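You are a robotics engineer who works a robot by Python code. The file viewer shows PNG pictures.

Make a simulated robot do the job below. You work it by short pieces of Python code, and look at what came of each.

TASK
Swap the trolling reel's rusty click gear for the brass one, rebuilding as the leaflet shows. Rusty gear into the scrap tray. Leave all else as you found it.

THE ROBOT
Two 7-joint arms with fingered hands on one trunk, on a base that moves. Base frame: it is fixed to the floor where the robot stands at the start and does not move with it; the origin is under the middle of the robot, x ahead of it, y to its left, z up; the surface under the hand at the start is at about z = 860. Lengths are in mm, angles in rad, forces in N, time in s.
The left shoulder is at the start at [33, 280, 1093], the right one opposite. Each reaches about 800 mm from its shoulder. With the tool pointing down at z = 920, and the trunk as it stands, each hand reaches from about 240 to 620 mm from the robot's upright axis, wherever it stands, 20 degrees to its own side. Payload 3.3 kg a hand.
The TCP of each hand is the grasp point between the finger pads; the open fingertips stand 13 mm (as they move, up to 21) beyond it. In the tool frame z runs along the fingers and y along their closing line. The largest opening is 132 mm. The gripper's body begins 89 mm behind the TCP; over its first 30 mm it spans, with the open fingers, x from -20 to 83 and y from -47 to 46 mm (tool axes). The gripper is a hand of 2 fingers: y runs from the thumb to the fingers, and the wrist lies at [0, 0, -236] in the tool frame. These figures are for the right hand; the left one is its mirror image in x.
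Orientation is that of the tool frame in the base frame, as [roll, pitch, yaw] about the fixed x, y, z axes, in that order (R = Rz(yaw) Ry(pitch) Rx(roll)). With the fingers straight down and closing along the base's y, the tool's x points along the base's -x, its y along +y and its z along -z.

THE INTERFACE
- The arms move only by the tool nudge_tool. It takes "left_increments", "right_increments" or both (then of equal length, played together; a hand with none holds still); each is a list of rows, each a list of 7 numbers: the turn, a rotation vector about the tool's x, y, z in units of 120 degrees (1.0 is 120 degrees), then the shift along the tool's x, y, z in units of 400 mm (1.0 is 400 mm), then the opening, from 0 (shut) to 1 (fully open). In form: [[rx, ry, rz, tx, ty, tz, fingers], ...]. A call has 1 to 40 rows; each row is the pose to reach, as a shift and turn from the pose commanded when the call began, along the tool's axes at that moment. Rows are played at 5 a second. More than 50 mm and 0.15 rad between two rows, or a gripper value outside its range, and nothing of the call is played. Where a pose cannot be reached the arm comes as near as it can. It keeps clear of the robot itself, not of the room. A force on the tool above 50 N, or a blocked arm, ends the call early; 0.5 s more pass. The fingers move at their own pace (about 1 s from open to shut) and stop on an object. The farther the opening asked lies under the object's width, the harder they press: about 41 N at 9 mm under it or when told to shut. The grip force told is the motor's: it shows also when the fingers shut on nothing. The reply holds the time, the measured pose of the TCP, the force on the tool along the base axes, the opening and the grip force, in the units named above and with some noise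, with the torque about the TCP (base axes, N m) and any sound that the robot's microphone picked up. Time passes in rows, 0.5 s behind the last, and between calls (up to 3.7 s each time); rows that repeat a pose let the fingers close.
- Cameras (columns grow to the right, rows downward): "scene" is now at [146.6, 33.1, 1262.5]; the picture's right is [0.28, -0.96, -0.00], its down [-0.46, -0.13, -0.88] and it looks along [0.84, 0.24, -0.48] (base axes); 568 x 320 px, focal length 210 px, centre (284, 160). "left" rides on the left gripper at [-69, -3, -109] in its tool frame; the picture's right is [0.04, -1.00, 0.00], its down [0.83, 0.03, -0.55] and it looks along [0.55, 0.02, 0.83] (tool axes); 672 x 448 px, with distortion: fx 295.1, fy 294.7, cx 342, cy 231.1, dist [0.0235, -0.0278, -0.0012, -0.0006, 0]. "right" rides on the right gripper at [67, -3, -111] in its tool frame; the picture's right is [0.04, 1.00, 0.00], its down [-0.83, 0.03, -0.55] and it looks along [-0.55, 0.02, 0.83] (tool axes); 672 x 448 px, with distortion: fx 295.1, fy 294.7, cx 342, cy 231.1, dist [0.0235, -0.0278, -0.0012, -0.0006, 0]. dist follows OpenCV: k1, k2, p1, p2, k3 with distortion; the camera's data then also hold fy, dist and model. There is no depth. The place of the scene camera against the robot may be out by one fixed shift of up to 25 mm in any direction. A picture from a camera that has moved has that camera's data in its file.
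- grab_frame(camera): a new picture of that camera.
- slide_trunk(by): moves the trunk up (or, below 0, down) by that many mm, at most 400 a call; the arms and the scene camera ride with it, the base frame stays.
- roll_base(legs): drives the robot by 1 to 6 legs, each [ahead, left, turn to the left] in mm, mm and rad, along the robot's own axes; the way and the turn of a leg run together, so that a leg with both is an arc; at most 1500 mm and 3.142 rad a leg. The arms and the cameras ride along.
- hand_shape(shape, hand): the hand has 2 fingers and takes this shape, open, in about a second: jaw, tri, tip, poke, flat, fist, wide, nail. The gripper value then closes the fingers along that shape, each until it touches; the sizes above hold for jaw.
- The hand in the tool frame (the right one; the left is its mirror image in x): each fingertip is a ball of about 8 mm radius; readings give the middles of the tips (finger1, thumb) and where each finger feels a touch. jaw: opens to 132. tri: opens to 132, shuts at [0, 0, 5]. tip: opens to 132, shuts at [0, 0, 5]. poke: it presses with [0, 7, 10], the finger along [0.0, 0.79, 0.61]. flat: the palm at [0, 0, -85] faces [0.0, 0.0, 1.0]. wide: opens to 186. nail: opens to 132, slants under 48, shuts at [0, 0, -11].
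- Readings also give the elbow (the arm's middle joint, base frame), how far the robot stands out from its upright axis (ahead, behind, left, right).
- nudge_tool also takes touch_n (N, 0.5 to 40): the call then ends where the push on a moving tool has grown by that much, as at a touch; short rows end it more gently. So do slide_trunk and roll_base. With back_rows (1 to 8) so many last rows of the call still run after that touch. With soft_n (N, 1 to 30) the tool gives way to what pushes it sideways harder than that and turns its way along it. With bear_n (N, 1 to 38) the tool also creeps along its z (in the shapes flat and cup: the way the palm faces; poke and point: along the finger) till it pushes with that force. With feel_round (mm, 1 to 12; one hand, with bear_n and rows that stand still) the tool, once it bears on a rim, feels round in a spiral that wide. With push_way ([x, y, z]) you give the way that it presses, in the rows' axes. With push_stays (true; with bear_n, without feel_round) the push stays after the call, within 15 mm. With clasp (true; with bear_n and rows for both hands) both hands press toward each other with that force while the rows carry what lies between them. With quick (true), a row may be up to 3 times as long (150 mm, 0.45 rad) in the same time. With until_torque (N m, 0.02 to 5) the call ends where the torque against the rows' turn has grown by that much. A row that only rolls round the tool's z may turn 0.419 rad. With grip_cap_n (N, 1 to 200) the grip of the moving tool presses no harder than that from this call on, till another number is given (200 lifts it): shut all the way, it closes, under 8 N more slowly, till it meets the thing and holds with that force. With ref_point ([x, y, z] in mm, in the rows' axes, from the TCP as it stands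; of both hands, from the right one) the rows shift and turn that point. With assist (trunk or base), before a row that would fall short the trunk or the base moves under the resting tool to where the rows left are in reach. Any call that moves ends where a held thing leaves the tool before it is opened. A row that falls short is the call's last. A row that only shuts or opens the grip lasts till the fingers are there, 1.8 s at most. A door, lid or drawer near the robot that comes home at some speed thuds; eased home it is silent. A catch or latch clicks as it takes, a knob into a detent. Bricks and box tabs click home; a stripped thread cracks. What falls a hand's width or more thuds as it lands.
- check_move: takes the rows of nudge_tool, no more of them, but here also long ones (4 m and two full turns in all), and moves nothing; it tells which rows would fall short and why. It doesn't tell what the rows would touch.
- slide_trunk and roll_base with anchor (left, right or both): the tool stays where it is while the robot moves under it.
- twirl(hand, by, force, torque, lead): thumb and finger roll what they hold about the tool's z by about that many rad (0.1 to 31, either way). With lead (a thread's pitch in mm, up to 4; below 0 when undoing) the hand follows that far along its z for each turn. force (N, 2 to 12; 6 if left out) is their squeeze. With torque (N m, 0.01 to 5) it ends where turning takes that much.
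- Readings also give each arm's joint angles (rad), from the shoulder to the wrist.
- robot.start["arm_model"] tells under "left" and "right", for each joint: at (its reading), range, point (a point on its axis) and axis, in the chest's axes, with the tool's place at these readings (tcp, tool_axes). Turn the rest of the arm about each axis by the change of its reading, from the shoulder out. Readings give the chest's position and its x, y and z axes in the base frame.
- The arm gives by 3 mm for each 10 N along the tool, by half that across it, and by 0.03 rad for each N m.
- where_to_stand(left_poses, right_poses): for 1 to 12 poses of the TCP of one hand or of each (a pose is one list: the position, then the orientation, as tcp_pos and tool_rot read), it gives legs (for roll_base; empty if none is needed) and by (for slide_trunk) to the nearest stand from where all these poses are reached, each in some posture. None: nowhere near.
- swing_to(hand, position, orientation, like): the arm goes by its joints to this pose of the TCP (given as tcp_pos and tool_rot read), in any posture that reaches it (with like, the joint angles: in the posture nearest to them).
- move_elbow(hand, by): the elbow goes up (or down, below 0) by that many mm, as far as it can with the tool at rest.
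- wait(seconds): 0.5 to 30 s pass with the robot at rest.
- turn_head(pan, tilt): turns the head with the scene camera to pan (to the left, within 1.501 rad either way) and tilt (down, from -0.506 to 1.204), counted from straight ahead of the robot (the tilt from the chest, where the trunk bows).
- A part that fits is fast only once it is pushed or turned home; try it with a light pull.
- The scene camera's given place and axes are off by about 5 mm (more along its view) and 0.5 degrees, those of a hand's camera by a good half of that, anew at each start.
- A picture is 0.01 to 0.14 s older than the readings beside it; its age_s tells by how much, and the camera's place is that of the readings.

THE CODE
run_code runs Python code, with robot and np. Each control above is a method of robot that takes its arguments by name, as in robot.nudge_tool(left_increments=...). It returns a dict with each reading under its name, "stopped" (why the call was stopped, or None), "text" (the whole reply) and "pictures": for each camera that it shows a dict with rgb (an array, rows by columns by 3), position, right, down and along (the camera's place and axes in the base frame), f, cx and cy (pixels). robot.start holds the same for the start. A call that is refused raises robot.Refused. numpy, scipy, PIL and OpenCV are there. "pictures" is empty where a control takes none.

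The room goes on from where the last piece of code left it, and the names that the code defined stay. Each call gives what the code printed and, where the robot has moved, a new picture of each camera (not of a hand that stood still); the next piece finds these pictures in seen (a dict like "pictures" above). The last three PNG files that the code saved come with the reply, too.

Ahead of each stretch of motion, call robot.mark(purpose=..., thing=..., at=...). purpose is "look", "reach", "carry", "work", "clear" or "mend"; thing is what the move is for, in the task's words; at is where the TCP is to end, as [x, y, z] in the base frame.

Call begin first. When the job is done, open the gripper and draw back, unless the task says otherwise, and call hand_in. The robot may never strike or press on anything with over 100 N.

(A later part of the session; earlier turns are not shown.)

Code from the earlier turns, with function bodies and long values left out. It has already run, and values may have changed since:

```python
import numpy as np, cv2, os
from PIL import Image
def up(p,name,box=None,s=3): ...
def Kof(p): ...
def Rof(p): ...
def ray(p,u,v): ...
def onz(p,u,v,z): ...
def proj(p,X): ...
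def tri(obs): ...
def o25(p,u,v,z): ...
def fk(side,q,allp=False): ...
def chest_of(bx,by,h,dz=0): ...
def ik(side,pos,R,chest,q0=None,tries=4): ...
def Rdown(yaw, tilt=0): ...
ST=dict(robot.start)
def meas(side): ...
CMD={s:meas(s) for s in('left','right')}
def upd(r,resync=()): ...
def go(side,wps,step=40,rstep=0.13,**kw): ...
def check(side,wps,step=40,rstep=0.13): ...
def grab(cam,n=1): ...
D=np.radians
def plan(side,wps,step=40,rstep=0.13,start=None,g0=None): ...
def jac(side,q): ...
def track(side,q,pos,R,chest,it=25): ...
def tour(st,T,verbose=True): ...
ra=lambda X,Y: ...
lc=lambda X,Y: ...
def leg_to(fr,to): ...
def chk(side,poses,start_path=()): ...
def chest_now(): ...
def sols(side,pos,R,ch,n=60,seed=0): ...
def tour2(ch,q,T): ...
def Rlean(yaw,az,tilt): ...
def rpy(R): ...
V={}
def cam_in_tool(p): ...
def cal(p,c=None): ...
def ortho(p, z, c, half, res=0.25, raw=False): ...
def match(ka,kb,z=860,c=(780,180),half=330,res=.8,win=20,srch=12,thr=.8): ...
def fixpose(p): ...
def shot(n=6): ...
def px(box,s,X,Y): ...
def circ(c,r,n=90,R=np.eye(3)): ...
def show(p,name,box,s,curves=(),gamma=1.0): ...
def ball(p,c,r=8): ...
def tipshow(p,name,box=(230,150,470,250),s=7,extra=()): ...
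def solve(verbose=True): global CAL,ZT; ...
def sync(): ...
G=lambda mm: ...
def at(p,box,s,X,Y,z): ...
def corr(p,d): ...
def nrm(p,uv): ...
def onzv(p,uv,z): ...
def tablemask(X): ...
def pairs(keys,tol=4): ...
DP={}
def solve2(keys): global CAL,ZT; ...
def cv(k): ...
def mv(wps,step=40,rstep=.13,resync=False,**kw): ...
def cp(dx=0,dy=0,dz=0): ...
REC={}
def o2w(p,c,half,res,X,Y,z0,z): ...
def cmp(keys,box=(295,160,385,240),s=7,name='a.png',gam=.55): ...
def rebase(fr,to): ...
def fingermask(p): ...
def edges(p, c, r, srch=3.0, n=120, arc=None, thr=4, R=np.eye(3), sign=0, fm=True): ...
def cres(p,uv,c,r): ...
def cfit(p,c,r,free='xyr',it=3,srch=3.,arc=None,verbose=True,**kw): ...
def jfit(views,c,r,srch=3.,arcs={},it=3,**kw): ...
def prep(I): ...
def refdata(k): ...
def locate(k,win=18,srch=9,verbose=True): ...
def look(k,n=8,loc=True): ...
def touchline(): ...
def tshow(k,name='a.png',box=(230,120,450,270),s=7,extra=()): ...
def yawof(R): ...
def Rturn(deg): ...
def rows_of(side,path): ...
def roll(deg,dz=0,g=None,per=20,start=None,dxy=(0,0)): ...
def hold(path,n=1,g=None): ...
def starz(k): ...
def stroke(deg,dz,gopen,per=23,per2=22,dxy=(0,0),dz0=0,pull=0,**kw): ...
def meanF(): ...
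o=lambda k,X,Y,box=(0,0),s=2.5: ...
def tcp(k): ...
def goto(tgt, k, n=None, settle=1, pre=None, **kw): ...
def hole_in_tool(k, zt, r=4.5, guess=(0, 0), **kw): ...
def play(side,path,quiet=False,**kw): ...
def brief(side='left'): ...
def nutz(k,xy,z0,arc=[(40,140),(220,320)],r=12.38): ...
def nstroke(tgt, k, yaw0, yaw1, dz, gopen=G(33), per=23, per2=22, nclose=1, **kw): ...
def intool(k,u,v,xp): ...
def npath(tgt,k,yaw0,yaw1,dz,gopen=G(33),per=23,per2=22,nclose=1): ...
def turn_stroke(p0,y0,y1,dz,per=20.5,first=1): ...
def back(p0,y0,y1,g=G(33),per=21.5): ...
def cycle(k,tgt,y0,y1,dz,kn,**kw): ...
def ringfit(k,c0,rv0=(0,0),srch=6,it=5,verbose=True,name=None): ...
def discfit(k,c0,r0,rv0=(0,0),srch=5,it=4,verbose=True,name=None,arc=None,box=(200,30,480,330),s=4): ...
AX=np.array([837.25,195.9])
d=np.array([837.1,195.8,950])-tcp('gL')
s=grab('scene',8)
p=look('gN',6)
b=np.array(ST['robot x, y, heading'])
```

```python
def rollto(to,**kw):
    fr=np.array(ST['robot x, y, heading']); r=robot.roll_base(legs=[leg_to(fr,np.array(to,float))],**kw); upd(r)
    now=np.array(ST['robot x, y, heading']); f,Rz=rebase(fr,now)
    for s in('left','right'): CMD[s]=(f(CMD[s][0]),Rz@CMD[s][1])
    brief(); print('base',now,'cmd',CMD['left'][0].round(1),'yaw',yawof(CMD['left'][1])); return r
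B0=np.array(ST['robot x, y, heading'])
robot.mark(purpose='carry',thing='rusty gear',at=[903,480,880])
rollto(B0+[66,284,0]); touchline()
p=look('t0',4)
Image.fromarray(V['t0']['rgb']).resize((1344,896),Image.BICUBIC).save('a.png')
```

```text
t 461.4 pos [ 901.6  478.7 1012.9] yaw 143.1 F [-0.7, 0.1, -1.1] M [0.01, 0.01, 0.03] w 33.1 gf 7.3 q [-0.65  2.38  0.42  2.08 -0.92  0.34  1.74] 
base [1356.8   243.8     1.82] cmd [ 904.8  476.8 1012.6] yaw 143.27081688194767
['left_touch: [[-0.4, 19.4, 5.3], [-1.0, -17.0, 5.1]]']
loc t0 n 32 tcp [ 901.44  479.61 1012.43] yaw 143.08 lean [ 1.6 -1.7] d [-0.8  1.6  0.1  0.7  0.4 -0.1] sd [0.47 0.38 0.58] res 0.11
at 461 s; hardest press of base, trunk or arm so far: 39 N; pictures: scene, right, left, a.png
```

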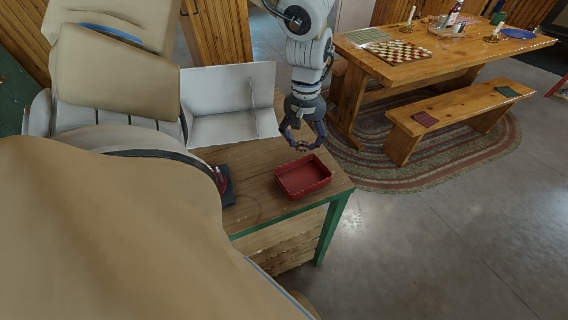

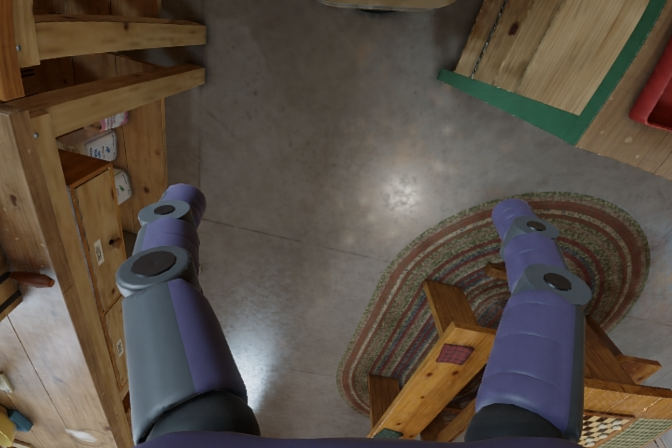

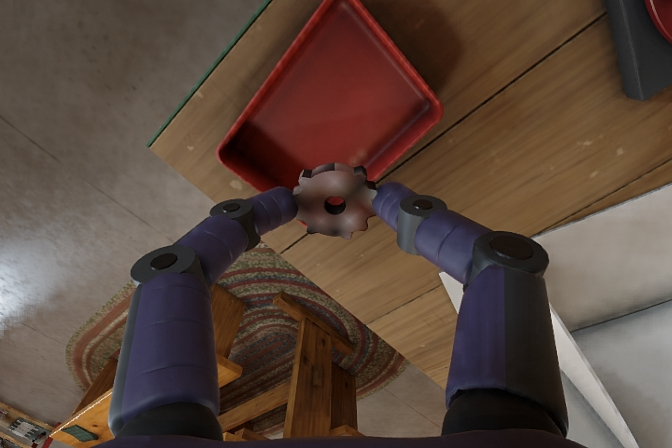

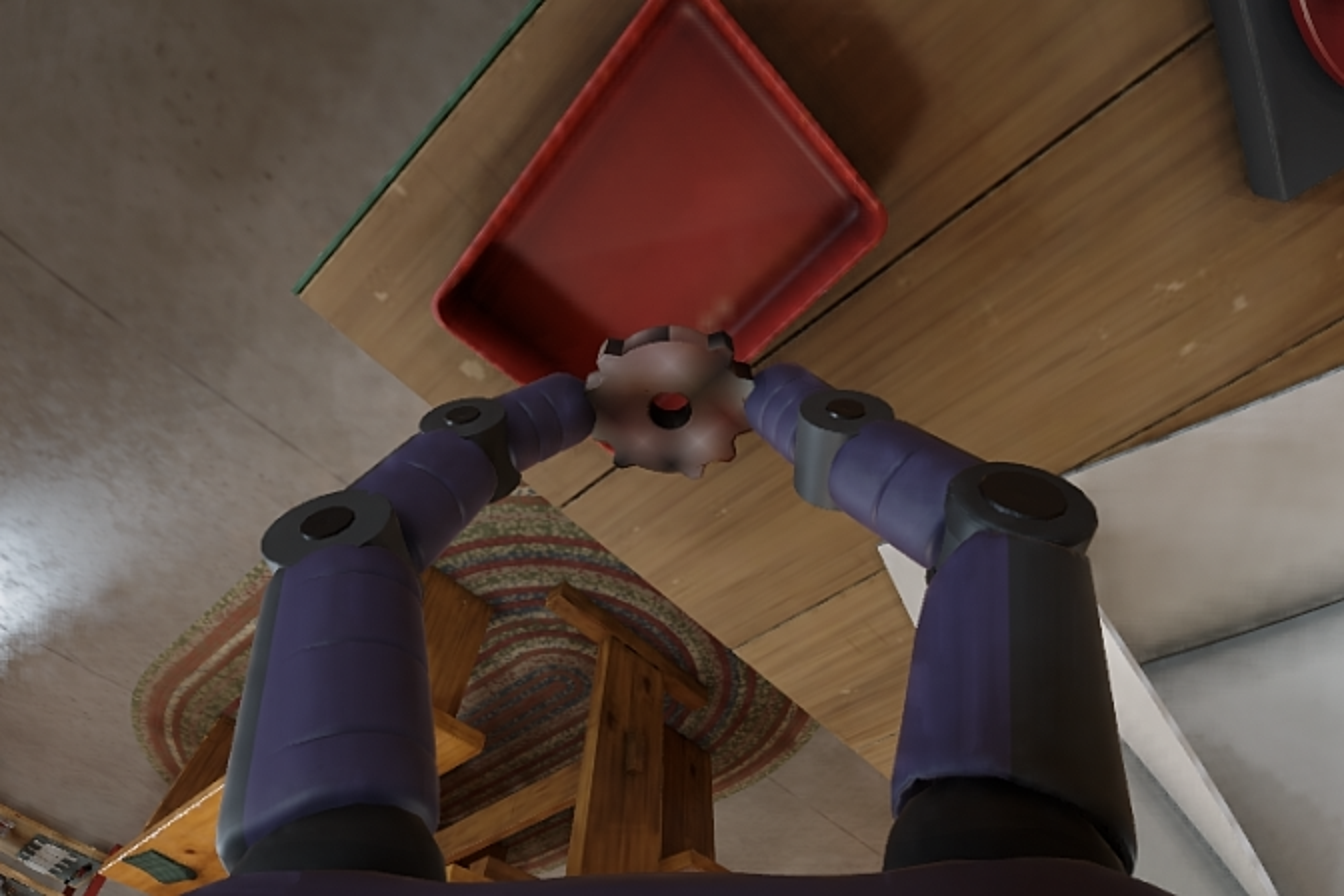

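```python
p=cv('t0'); print([np.ravel(onz(p,u/2,v/2,893)).round(0) for u,v in((432,305),(887,222),(690,-25))])
wps=[dict(p=cp(1,3,-90),step=45),dict(p=cp(2,5,-126),step=18)]
if check('left',wps+[dict(p=cp(2,5,-140))]).startswith('every'):
    mv(wps)
    mv([dict(p=cp(0,0,-13),step=2)],touch_n=2); touchline()
    V['tD']=shot(4); Image.fromarray(V['tD']['rgb']).resize((1344,896),Image.BICUBIC).save('a.png')
```

```text
[array([950., 566., 893.]), array([864., 411., 893.]), array([964., 423., 893.])]
every row is in reach
left fingertips at the last pose, as now bent (base frame): [[919.0, 504.0, 867.0], [890.0, 466.0, 867.0]]
t 463.0 pos [904.3 484.6 887.3] yaw 143.0 F [0.3, -0.8, -0.3] M [0.0, -0.02, -0.02] w 33.1 gf 6.9 q [-1.08  2.42  0.42  1.95 -0.7   0.07  1.72] 
   cam-tcp [902.23 484.72 887.39] yaw 143.16 lean [ 1.6 -3.5] cmd [906.79 481.79 886.59] tips [[-0.3, 24.8, 5.3], [0.3, -23.5, 5.1]]
t 464.8 pos [904.8 485.4 878.9] yaw 143.0 F [0.6, -0.1, -0.1] M [0.02, 0.02, 0.0] w 33.1 gf 6.8 q [-1.11  2.42  0.43  1.93 -0.69  0.06  1.72] STOP stopped in row 6 (left hand): the force on the tool changed by as much as was asked; the commanded pose now li
   cam-tcp [904.21 484.14 877.3 ] yaw 143.05 lean [ 1.6 -3.4] cmd [906.79 481.79 878.9 ] tips [[-0.3, 24.8, 5.3], [0.3, -23.5, 5.1]]
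['left_touch: [[0.5, 19.0, 5.4], [-0.3, -16.6, 5.1]]']
at 465 s; hardest press of base, trunk or arm so far: 39 N; pictures: scene, left, a.png
```

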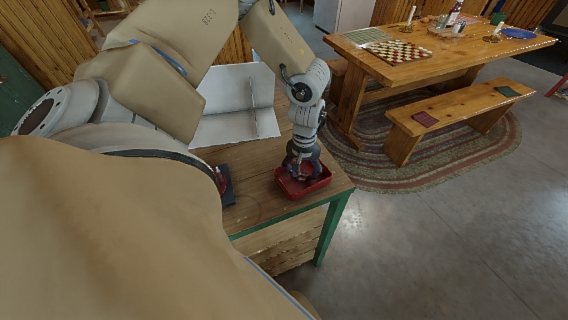

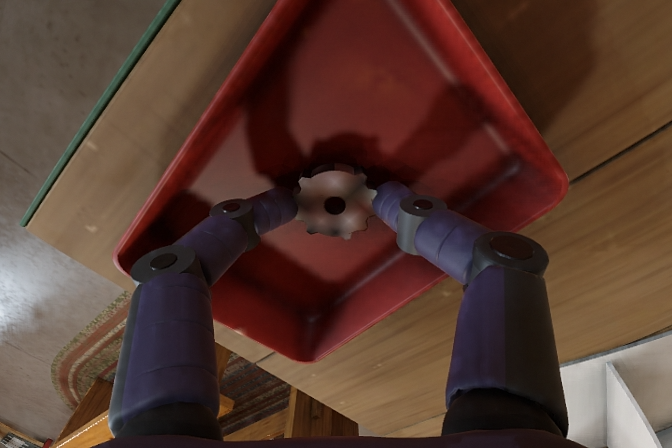

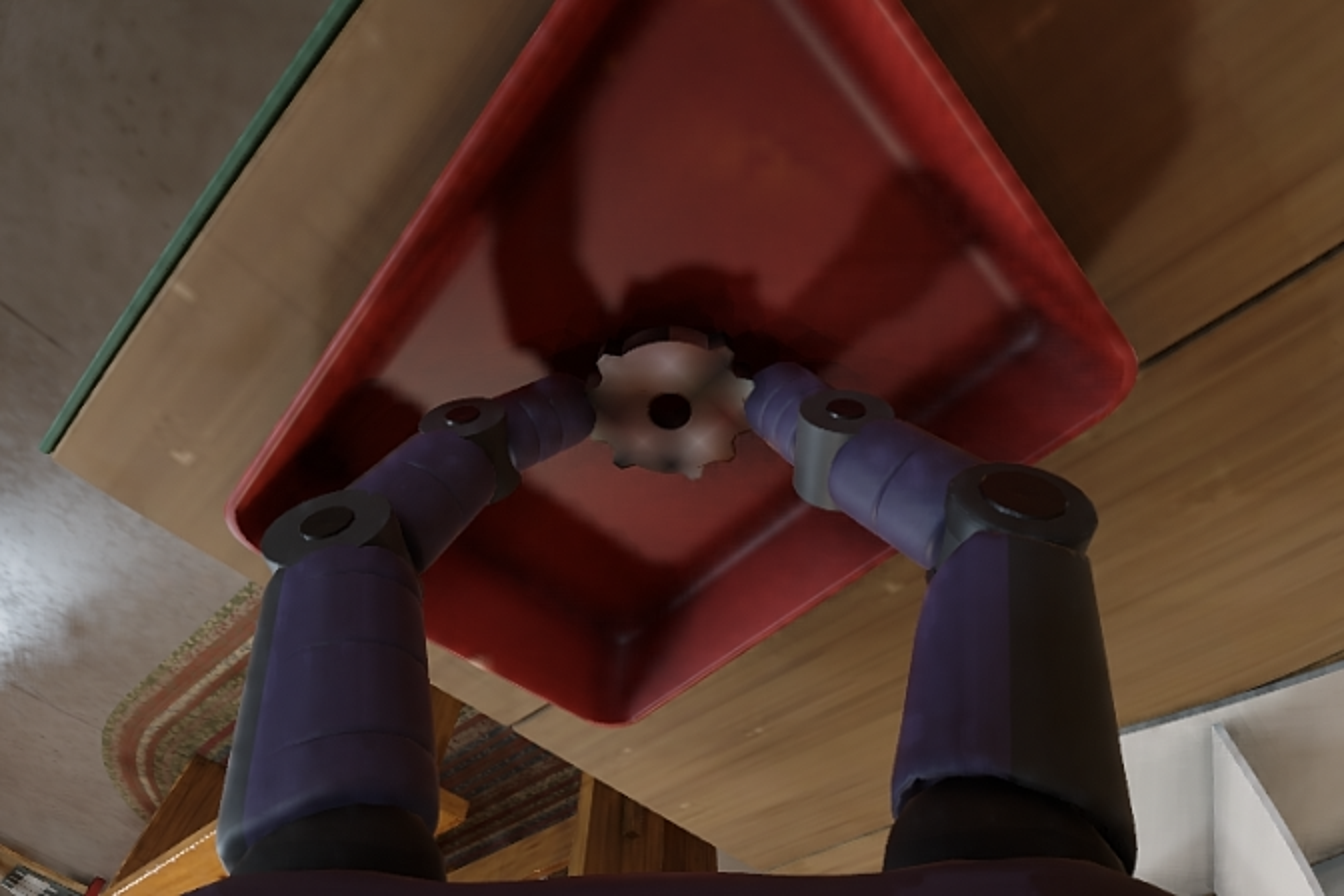

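```python
CMD['left']=(np.array([904.5,484.8,878.9]),Rdown(D(143.05)))
robot.mark(purpose='clear',thing='rusty gear',at=[904,485,1030])
mv([dict(p=cp(0,0,.6),g=G(48),n=1),dict(p=cp(0,0,20),n=1),dict(p=cp(0,0,150),g=G(56),step=45)])
p=look('tU',4); Image.fromarray(V['tU']['rgb']).resize((1344,896),Image.BICUBIC).save('a.png')
def foot(b,r=310): a=np.linspace(0,2*np.pi,60); return np.c_[b[0]+r*np.cos(a),b[1]+r*np.sin(a),0*a]
s0=robot.start['pictures']['scene']
show(s0,'b.png',(0,0,568,320),3,[(foot([1291,-240]),(0,255,0)),(foot([1291,-36]),(255,0,0))]);
print([k for k in V.keys()]); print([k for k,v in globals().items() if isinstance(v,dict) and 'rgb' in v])
```

```text
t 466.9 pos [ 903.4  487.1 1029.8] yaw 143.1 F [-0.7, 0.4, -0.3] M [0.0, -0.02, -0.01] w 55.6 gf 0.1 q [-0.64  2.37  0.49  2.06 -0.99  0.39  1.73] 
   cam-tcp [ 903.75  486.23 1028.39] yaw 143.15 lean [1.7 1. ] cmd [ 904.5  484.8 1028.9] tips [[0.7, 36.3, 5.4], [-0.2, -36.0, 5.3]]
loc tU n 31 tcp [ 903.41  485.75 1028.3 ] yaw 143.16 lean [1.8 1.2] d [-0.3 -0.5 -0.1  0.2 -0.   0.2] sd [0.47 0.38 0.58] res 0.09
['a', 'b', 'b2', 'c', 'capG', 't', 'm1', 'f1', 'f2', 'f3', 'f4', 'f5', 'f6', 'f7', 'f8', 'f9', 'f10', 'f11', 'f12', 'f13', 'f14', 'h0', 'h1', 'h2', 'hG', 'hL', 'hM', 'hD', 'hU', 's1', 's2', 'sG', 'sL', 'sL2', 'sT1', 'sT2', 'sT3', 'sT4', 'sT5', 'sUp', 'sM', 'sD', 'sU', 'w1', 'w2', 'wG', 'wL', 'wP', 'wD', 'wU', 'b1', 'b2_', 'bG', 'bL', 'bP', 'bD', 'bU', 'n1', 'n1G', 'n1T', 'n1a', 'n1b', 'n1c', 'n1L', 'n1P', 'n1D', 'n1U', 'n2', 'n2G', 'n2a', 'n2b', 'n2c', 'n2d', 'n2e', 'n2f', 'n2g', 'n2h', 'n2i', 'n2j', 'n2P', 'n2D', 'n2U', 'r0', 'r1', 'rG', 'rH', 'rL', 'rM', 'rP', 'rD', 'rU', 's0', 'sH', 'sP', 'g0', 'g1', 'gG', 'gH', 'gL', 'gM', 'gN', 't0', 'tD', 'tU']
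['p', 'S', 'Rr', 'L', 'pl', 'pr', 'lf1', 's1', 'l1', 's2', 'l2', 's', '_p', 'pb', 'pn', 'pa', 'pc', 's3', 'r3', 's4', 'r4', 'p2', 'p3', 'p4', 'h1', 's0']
at 467 s; hardest press of base, trunk or arm so far: 39 N; pictures: scene, left, a.png, b.png
```

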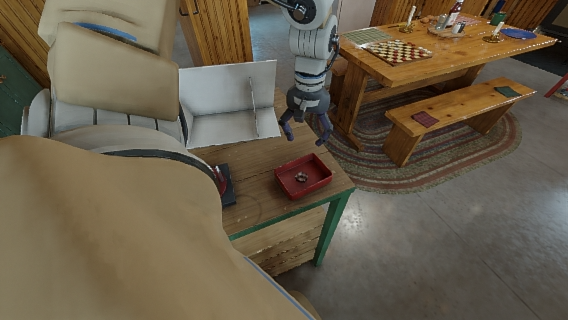

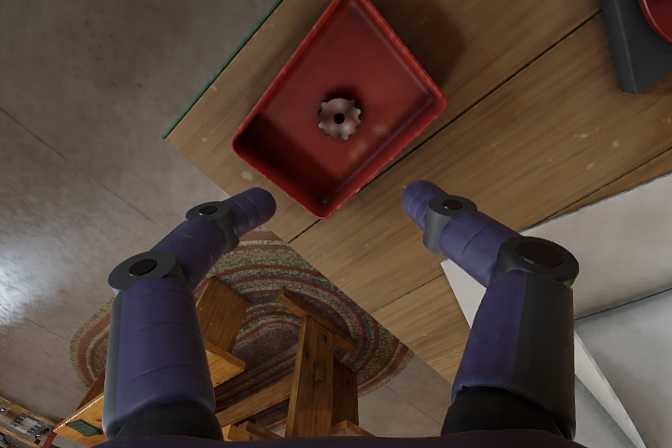

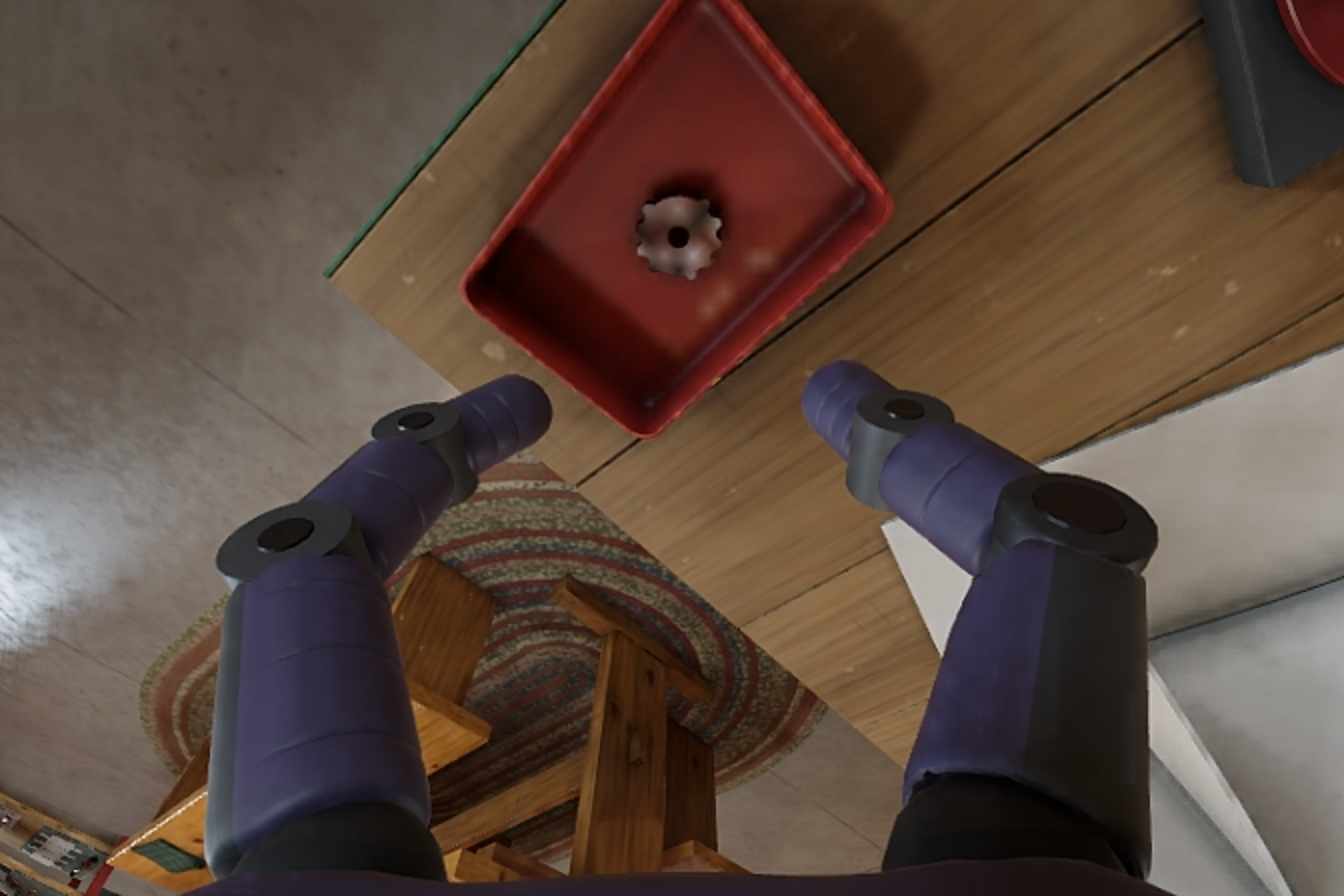

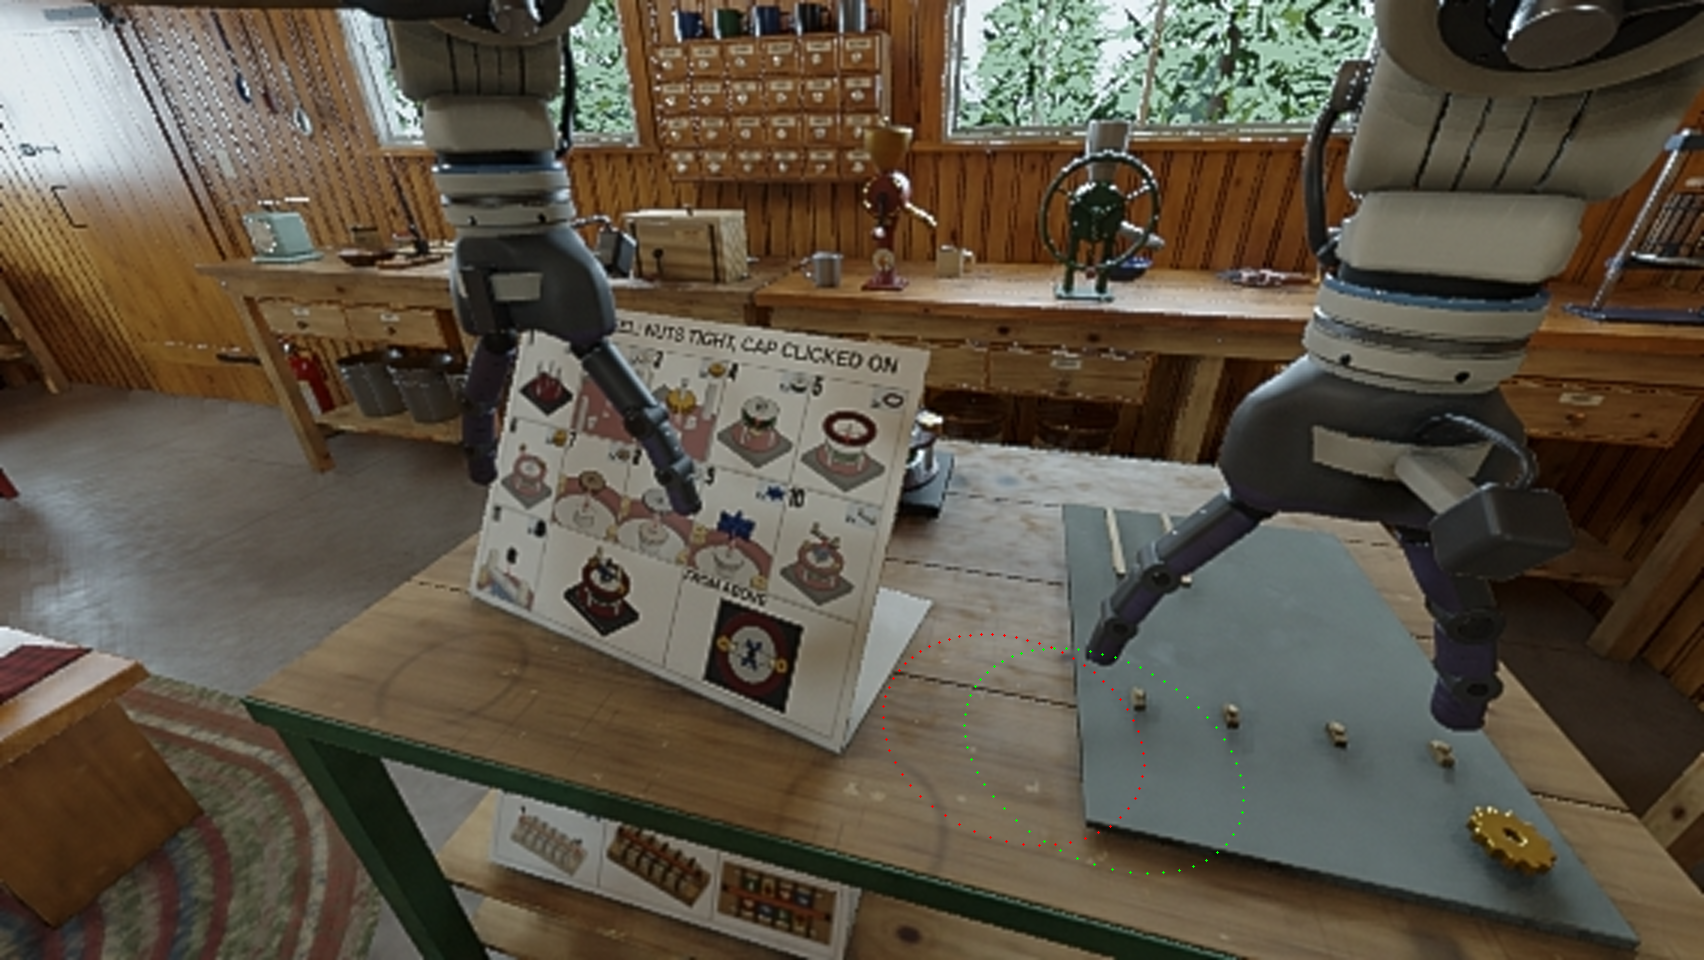

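```python
allp={k:v for k,v in globals().items() if isinstance(v,dict) and 'rgb' in v}; allp.update({'V'+k:v for k,v in V.items()})
T=np.array([[1291,-550,0],[1291,-550,400],[1100,-520,0],[1500,-480,0]])
good=[]
for k,p in allp.items():
    cc=(T-p['position'])@Rof(p)
    if (cc[:,2]<50).any(): continue
    uv=np.c_[cc[:,0]/cc[:,2]*p['f']+p['cx'],cc[:,1]/cc[:,2]*p['f']+p['cy']]; h,w=p['rgb'].shape[:2]
    ins=((uv[:,0]>0)&(uv[:,0]<w)&(uv[:,1]>0)&(uv[:,1]<h)).sum()
    if ins>=2: good.append(k); print(k,ins,np.round(p['position']),np.round(p['along'],2),uv[0].round())
```

```text
S 4 [ 147.   33. 1262.] [ 0.84  0.24 -0.48] [413. 257.]
Rr 4 [ 329. -104. 1147.] [ 0.55  0.02 -0.83] [246. 262.]
pr 4 [ 100.  -90. 1251.] [ 0.48 -0.67 -0.57] [191. 216.]
lf1 4 [ 318.  362. 1172.] [ 0.82 -0.17 -0.54] [212. 167.]
s1 3 [ 756. -692. 1420.] [ 0.67  0.48 -0.57] [316. 310.]
s0 4 [ 147.   33. 1262.] [ 0.84  0.24 -0.48] [413. 257.]
Vf11 4 [ 688.  187. 1180.] [ 0.54  0.12 -0.83] [135. 159.]
Vf14 4 [ 558.   19. 1045.] [ 0.36  0.04 -0.93] [183. 287.]
VsT2 2 [ 906.  218. 1080.] [-0.51 -0.22 -0.83] [634.  12.]
VsT3 2 [ 907.  218. 1084.] [-0.51 -0.22 -0.83] [632.  15.]
VsT4 2 [ 906.  217. 1083.] [-0.51 -0.21 -0.84] [633.  16.]
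VsT5 2 [ 907.  219. 1086.] [-0.51 -0.21 -0.83] [631.  13.]
VsUp 2 [ 907.  216. 1112.] [-0.51 -0.21 -0.83] [625.  12.]
Vn2 4 [ 844.  320. 1094.] [-0.02 -0.55 -0.83] [445. 254.]
Vn2G 4 [ 845.  319. 1067.] [-0.02 -0.55 -0.83] [446. 257.]
Vn2a 2 [ 906.  278. 1067.] [-0.51 -0.22 -0.83] [652.  20.]
Vn2b 2 [ 905.  276. 1068.] [-0.51 -0.21 -0.84] [649.  22.]
Vn2c 2 [ 905.  278. 1068.] [-0.51 -0.21 -0.84] [651.  21.]
Vn2d 2 [ 905.  278. 1068.] [-0.51 -0.21 -0.84] [651.  21.]
Vn2e 2 [ 903.  281. 1069.] [-0.51 -0.21 -0.84] [651.  20.]
Vn2f 4 [ 820.  321. 1069.] [ 0.17 -0.53 -0.83] [381. 276.]
at 467 s; hardest press of base, trunk or arm so far: 39 N; pictures: none, as the robot has not moved
```

```python
def footp(b,L=309,W=290):
    c,s=np.cos(b[2]),np.sin(b[2]); t=np.linspace(-1,1,25); o=np.ones(25)
    P=np.r_[np.c_[t*L,o*W],np.c_[t*L,-o*W],np.c_[o*L,t*W],np.c_[-o*L,t*W]]
    return np.c_[b[0]+P[:,0]*c-P[:,1]*s,b[1]+P[:,0]*s+P[:,1]*c,0*P[:,0]]
show(allp['s1'],'a.png',(0,0,568,320),3,[(footp([1291,-240,1.824]),(0,255,0)),(footp([1291,-36,1.824]),(255,0,0))],gamma=.7)
show(allp['pr'],'b.png',(0,0,672,448),2,[(footp([1291,-240,1.824]),(0,255,0))],gamma=.7)
for k in('s2','s3','s4'): print(k,np.round(allp[k]['position']),np.round(allp[k]['along'],2))
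```

```text
s2 [1202.   -3. 1394.] [-0.62  0.23 -0.75]
s3 [1201.   -4. 1395.] [-0.62  0.23 -0.75]
s4 [1039. 1620. 1396.] [-0.53  0.39 -0.75]
at 467 s; hardest press of base, trunk or arm so far: 39 N; pictures: a.png, b.png
```

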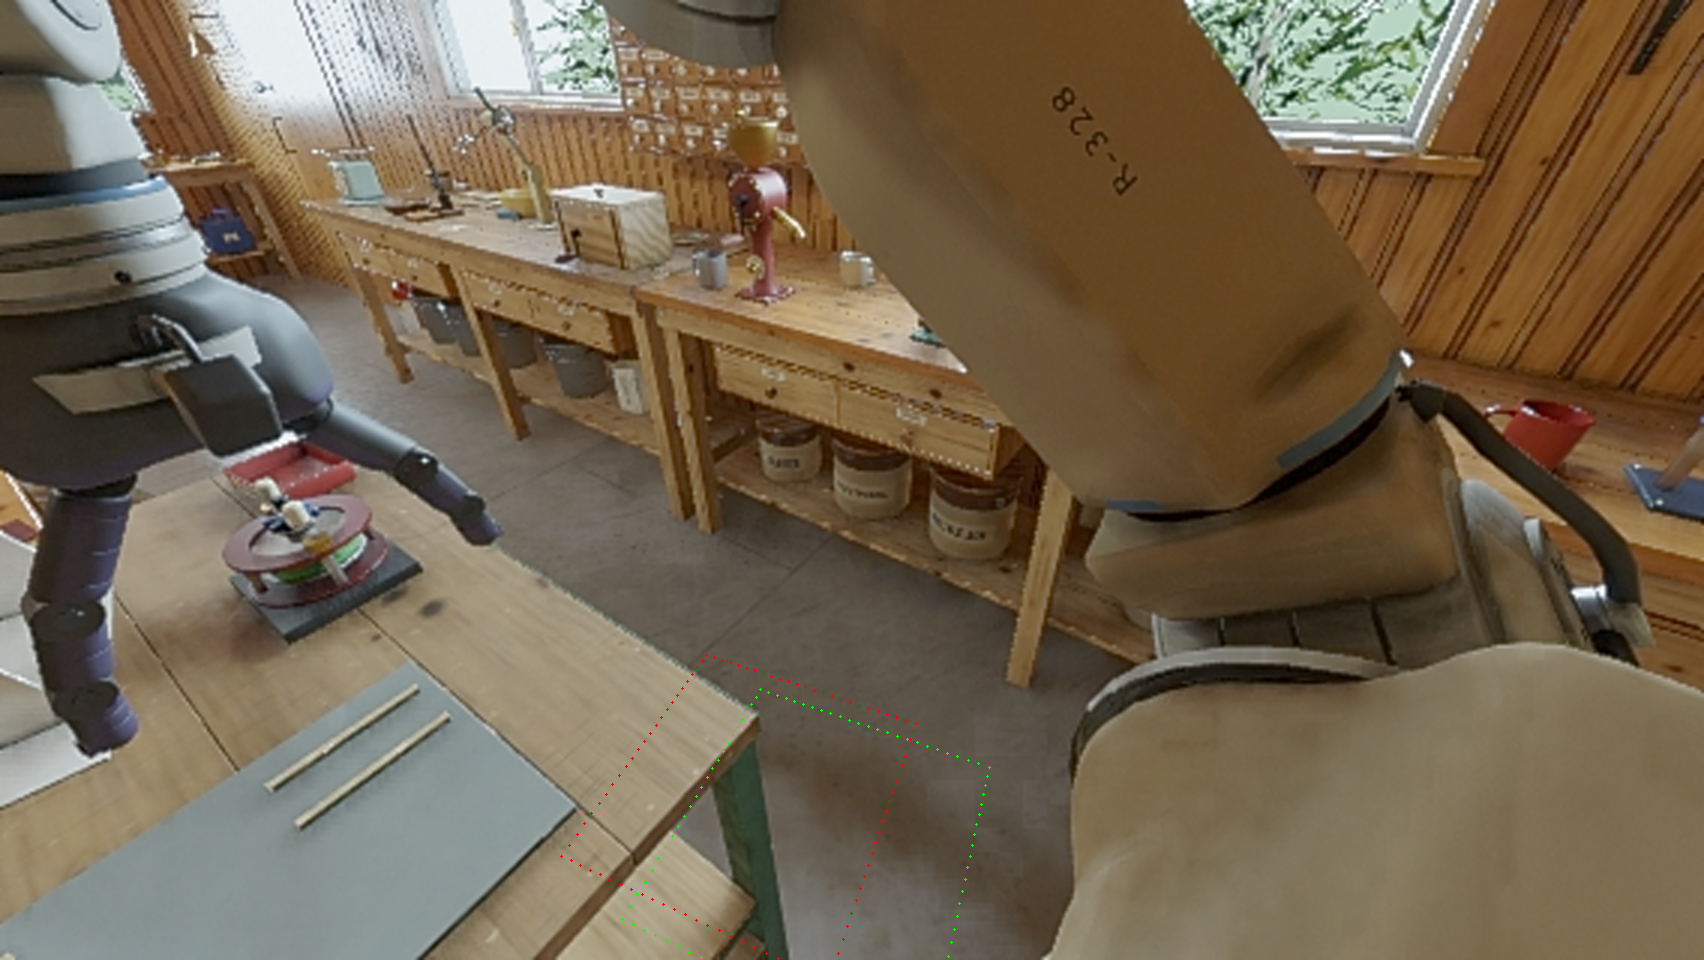

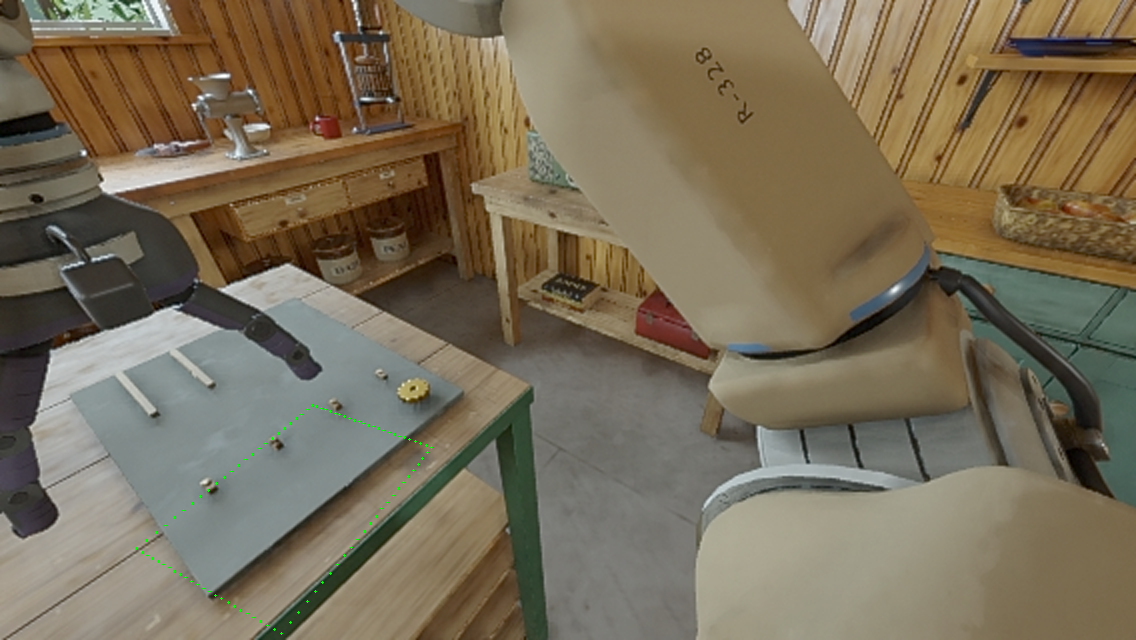

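```python
robot.mark(purpose='reach',thing='brass gear',at=[464,-293,886])
rollto([1291,-240,1.824])
CMD['left']=(np.array(meas('left')[0]),Rdown(D(yawof(meas('left')[1]))))
wps=[dict(p=[700,-150,1035],R=Rdown(D(138))),dict(p=[540,-270,1040],R=Rdown(D(135))),dict(p=[466,-293,1040],step=25)]
t=check('left',wps)
```

```text
t 469.8 pos [ 832.9    3.1 1028.2] yaw 143.0 F [-0.4, -0.9, 0.1] M [-0.01, -0.01, 0.01] w 55.6 gf 0.0 q [-0.64  2.38  0.49  2.05 -0.99  0.39  1.73] 
base [1285.9   -244.1      1.818] cmd [ 834.1   -2.1 1028.9] yaw 142.93540844097384
every row is in reach
left fingertips at the last pose, as now bent (base frame): [[493.0, -270.0, 1035.0], [442.0, -321.0, 1035.0]]
at 470 s; hardest press of base, trunk or arm so far: 39 N; pictures: scene, right, left
```

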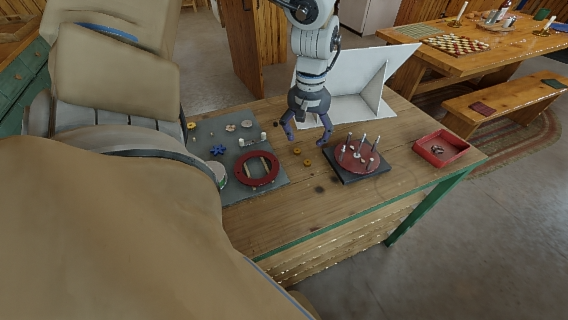

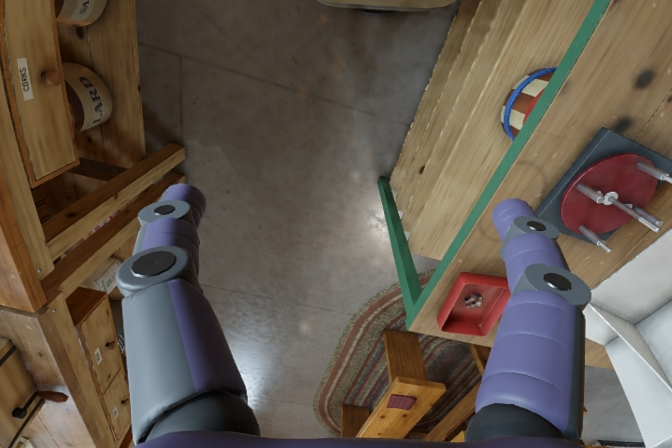

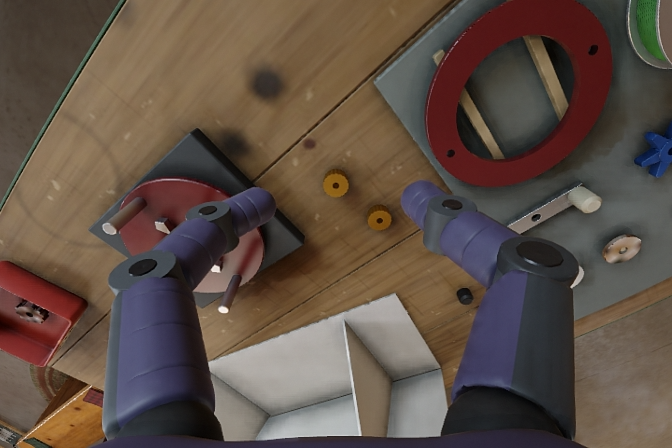

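```python
mv(wps+[dict(n=1)],step=46)
V['q0']=shot(8); DP.pop('q0',None); p=cv('q0')
Image.fromarray((255*(ortho(p,884,[464,-293],50,.1)/255.)**.8).astype(np.uint8)).save('a.png')
```

```text
t 474.1 pos [ 467.4 -297.2 1038.8] yaw 135.2 F [-0.4, 1.7, -0.1] M [0.01, -0.03, -0.02] w 55.6 gf 0.1 q [-0.6   1.97 -0.68  0.61 -0.71  1.21  0.18] 
   cam-tcp [ 468.5  -296.07 1039.83] yaw 135.22 lean [ 2.8 -3.4] cmd [ 466. -293. 1040.] tips [[0.7, 36.3, 5.4], [-0.2, -36.0, 5.3]]
at 474 s; hardest press of base, trunk or arm so far: 39 N; pictures: scene, left, a.png
```

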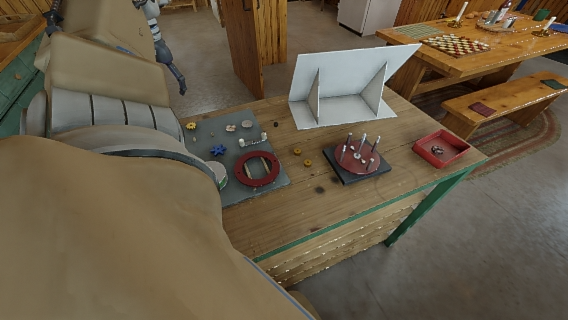

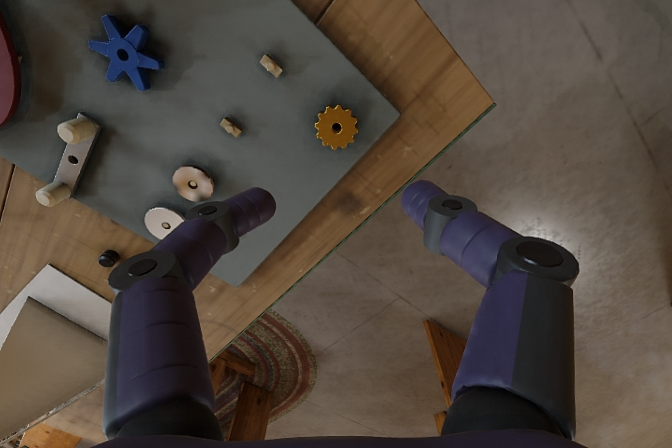

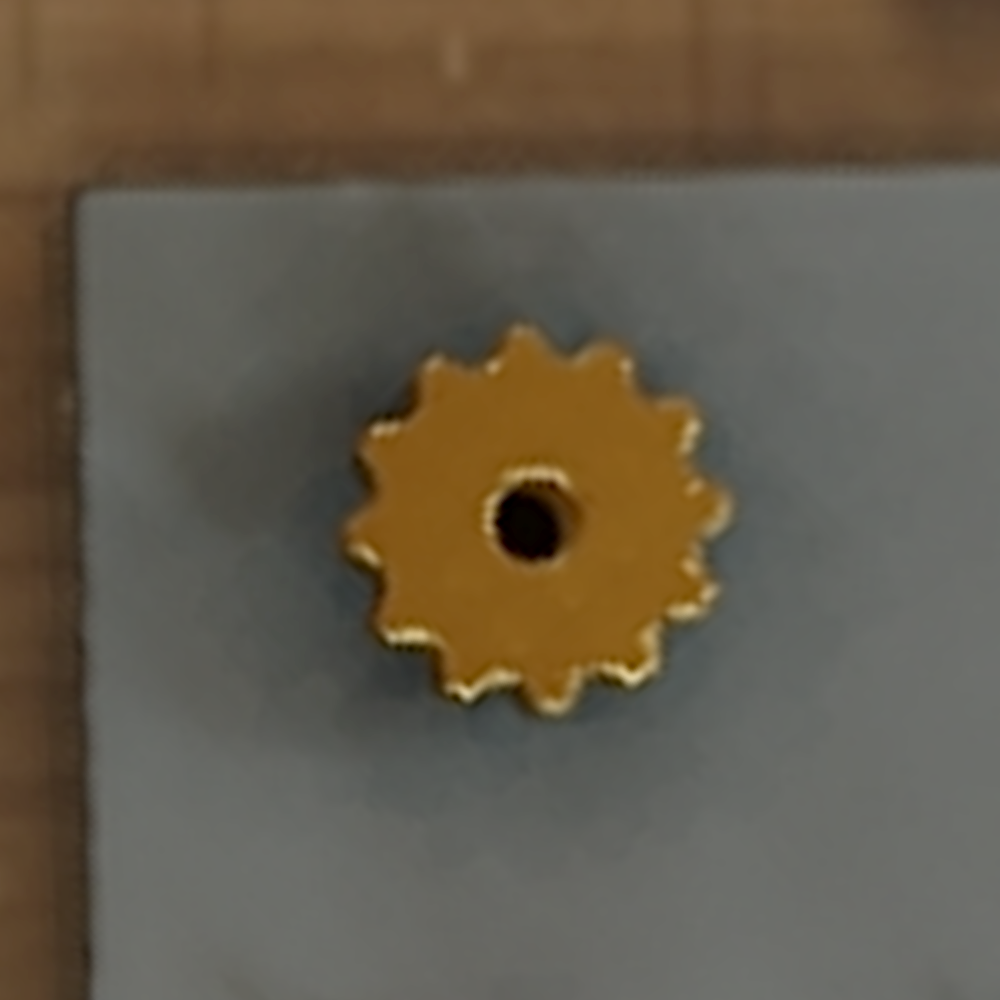

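```python
r=robot.slide_trunk(by=-115); upd(r); brief(); print(ST['chest position'],ST['chest axes'],ST['right_tcp_pos'])
V['q1']=shot(8); DP.pop('q1',None); p=cv('q1'); print(V['q1']['tcp'])
CMD['left']=(V['q1']['tcp'].copy(),CMD['left'][1]); CMD['right']=meas('right')
Image.fromarray((255*(ortho(p,884,[466,-290],40,.08)/255.)**.8).astype(np.uint8)).save('a.png')
jfit({k:cv(k) for k in('q0','q1')},[466,-289.3,884],4.7,srch=3)
```

```text
t 476.1 pos [ 467.7 -296.7  926.3] yaw 135.2 F [1.3, 1.1, 0.7] M [0.01, -0.01, -0.01] w 55.6 gf 0.2 q [-0.44  2.   -0.82  0.72 -0.58  1.17  0.29] 
[1278.9, -227.8, 1149.3] [[-0.2447, 0.9687, -0.0422], [-0.9695, -0.245, -0.0028], [-0.0131, 0.0402, 0.9991]] [1285.3, 172.0, 1090.9]
[ 468.801 -295.454  926.826]
jfit [ 467.32 -291.08  892.      3.9 ] mad [0.14, 0.43]
at 476 s; hardest press of base, trunk or arm so far: 39 N; pictures: scene, right, left, a.png
```

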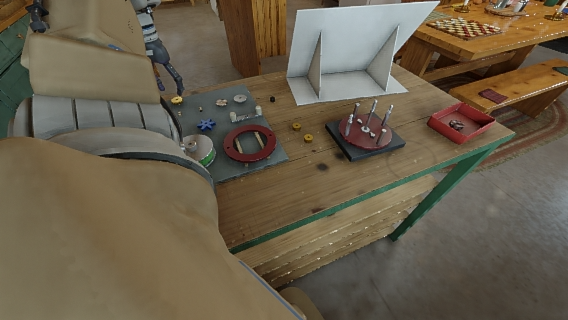

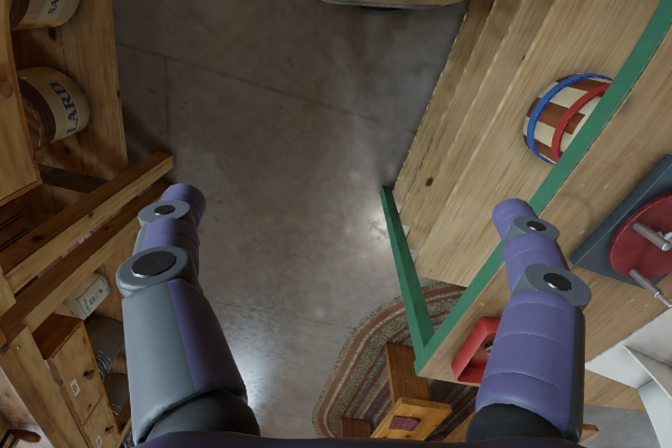

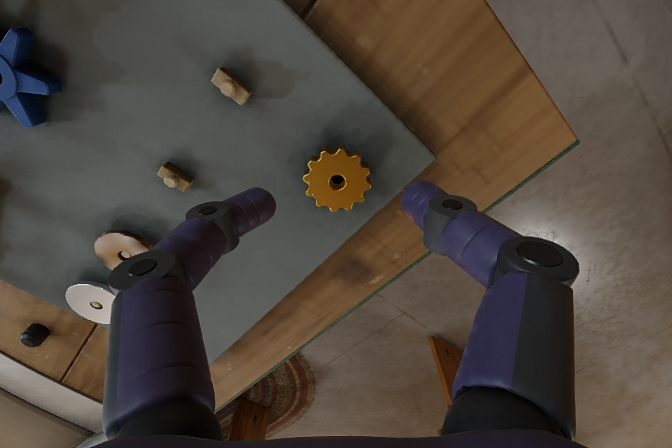

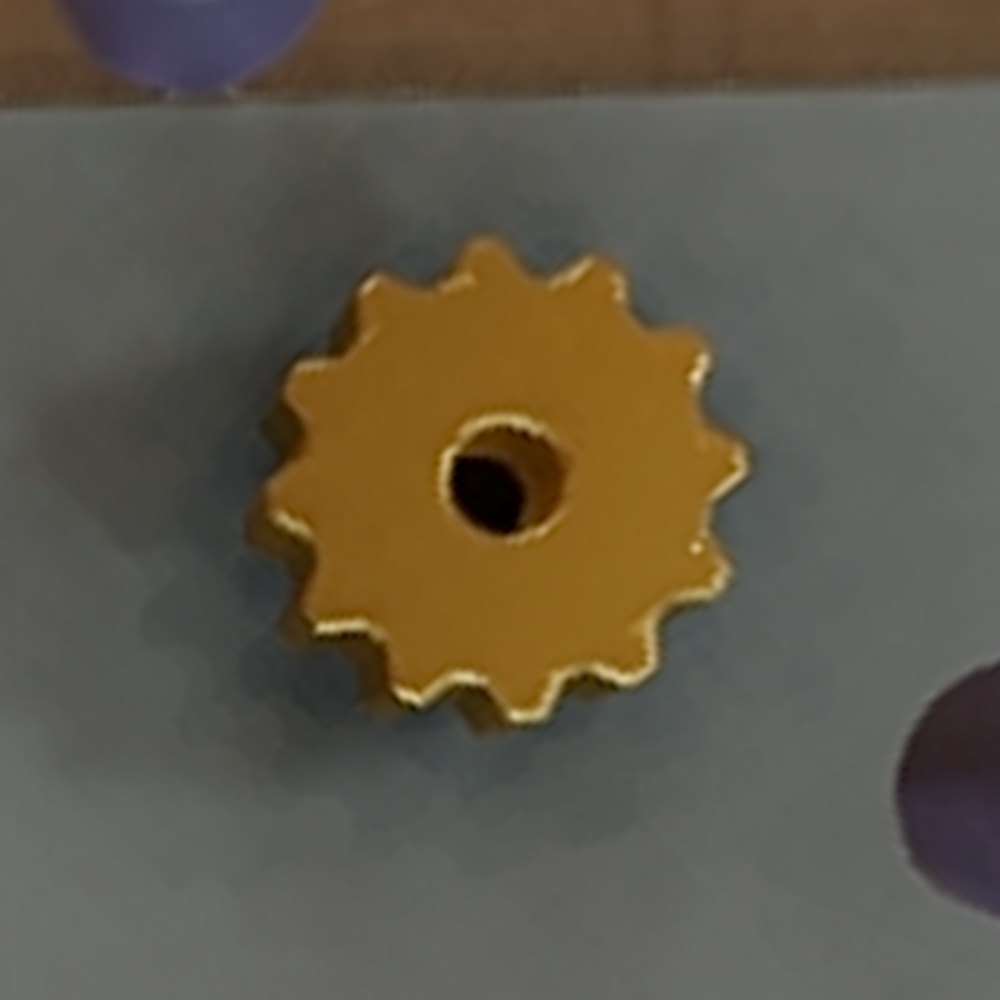

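```python
d=np.array([464.3,-289.4,885.3])-tcp('q1')
wps=[dict(p=cp(d[0],d[1],-20),R=Rdown(D(139.4)),g=G(52),n=2),dict(p=cp(*d),n=3),dict(n=1)]
if check('left',wps).startswith('every'):
    mv(wps)
    V['qG']=shot(8); DP.pop('qG',None); p=cv('qG'); print(V['qG']['tcp'])
    def gearpic(k,z,name,half=30):
        p=cv(k); c=tcp(k); im=(255*(ortho(p,z,c,half,.06)/255.)**.8).astype(np.uint8); n=im.shape[0]
        cv2.circle(im,(n//2,n//2),int(19.5/.06),(0,255,0),1); cv2.circle(im,(n//2,n//2),int(4.7/.06),(0,255,0),1)
        y=V[k]['R'][:,1]; cv2.line(im,(int(n/2-y[1]*450),int(n/2-y[0]*450)),(int(n/2+y[1]*450),int(n/2+y[0]*450)),(255,0,0),1)
        Image.fromarray(im).save(name)
    gearpic('qG',884,'a.png'); tshow('qG','b.png')
```

```text
every row is in reach
left fingertips at the last pose, as now bent (base frame): [[486.0, -262.0, 879.0], [439.0, -317.0, 879.0]]
t 477.4 pos [ 463.  -289.4  885. ] yaw 139.5 F [0.0, 0.2, 0.6] M [-0.01, -0.01, 0.03] w 52.2 gf 0.1 q [-0.61  1.92 -0.68  0.68 -0.5   1.13  0.44] 
   cam-tcp [ 463.21 -289.37  885.04] yaw 139.56 lean [ 2.8 -3.4] cmd [ 464.3 -289.4  885.3] tips [[-0.3, 34.1, 5.0], [-0.3, -34.7, 5.3]]
[ 463.206 -289.374  885.035]
at 477 s; hardest press of base, trunk or arm so far: 39 N; pictures: scene, left, a.png, b.png
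```

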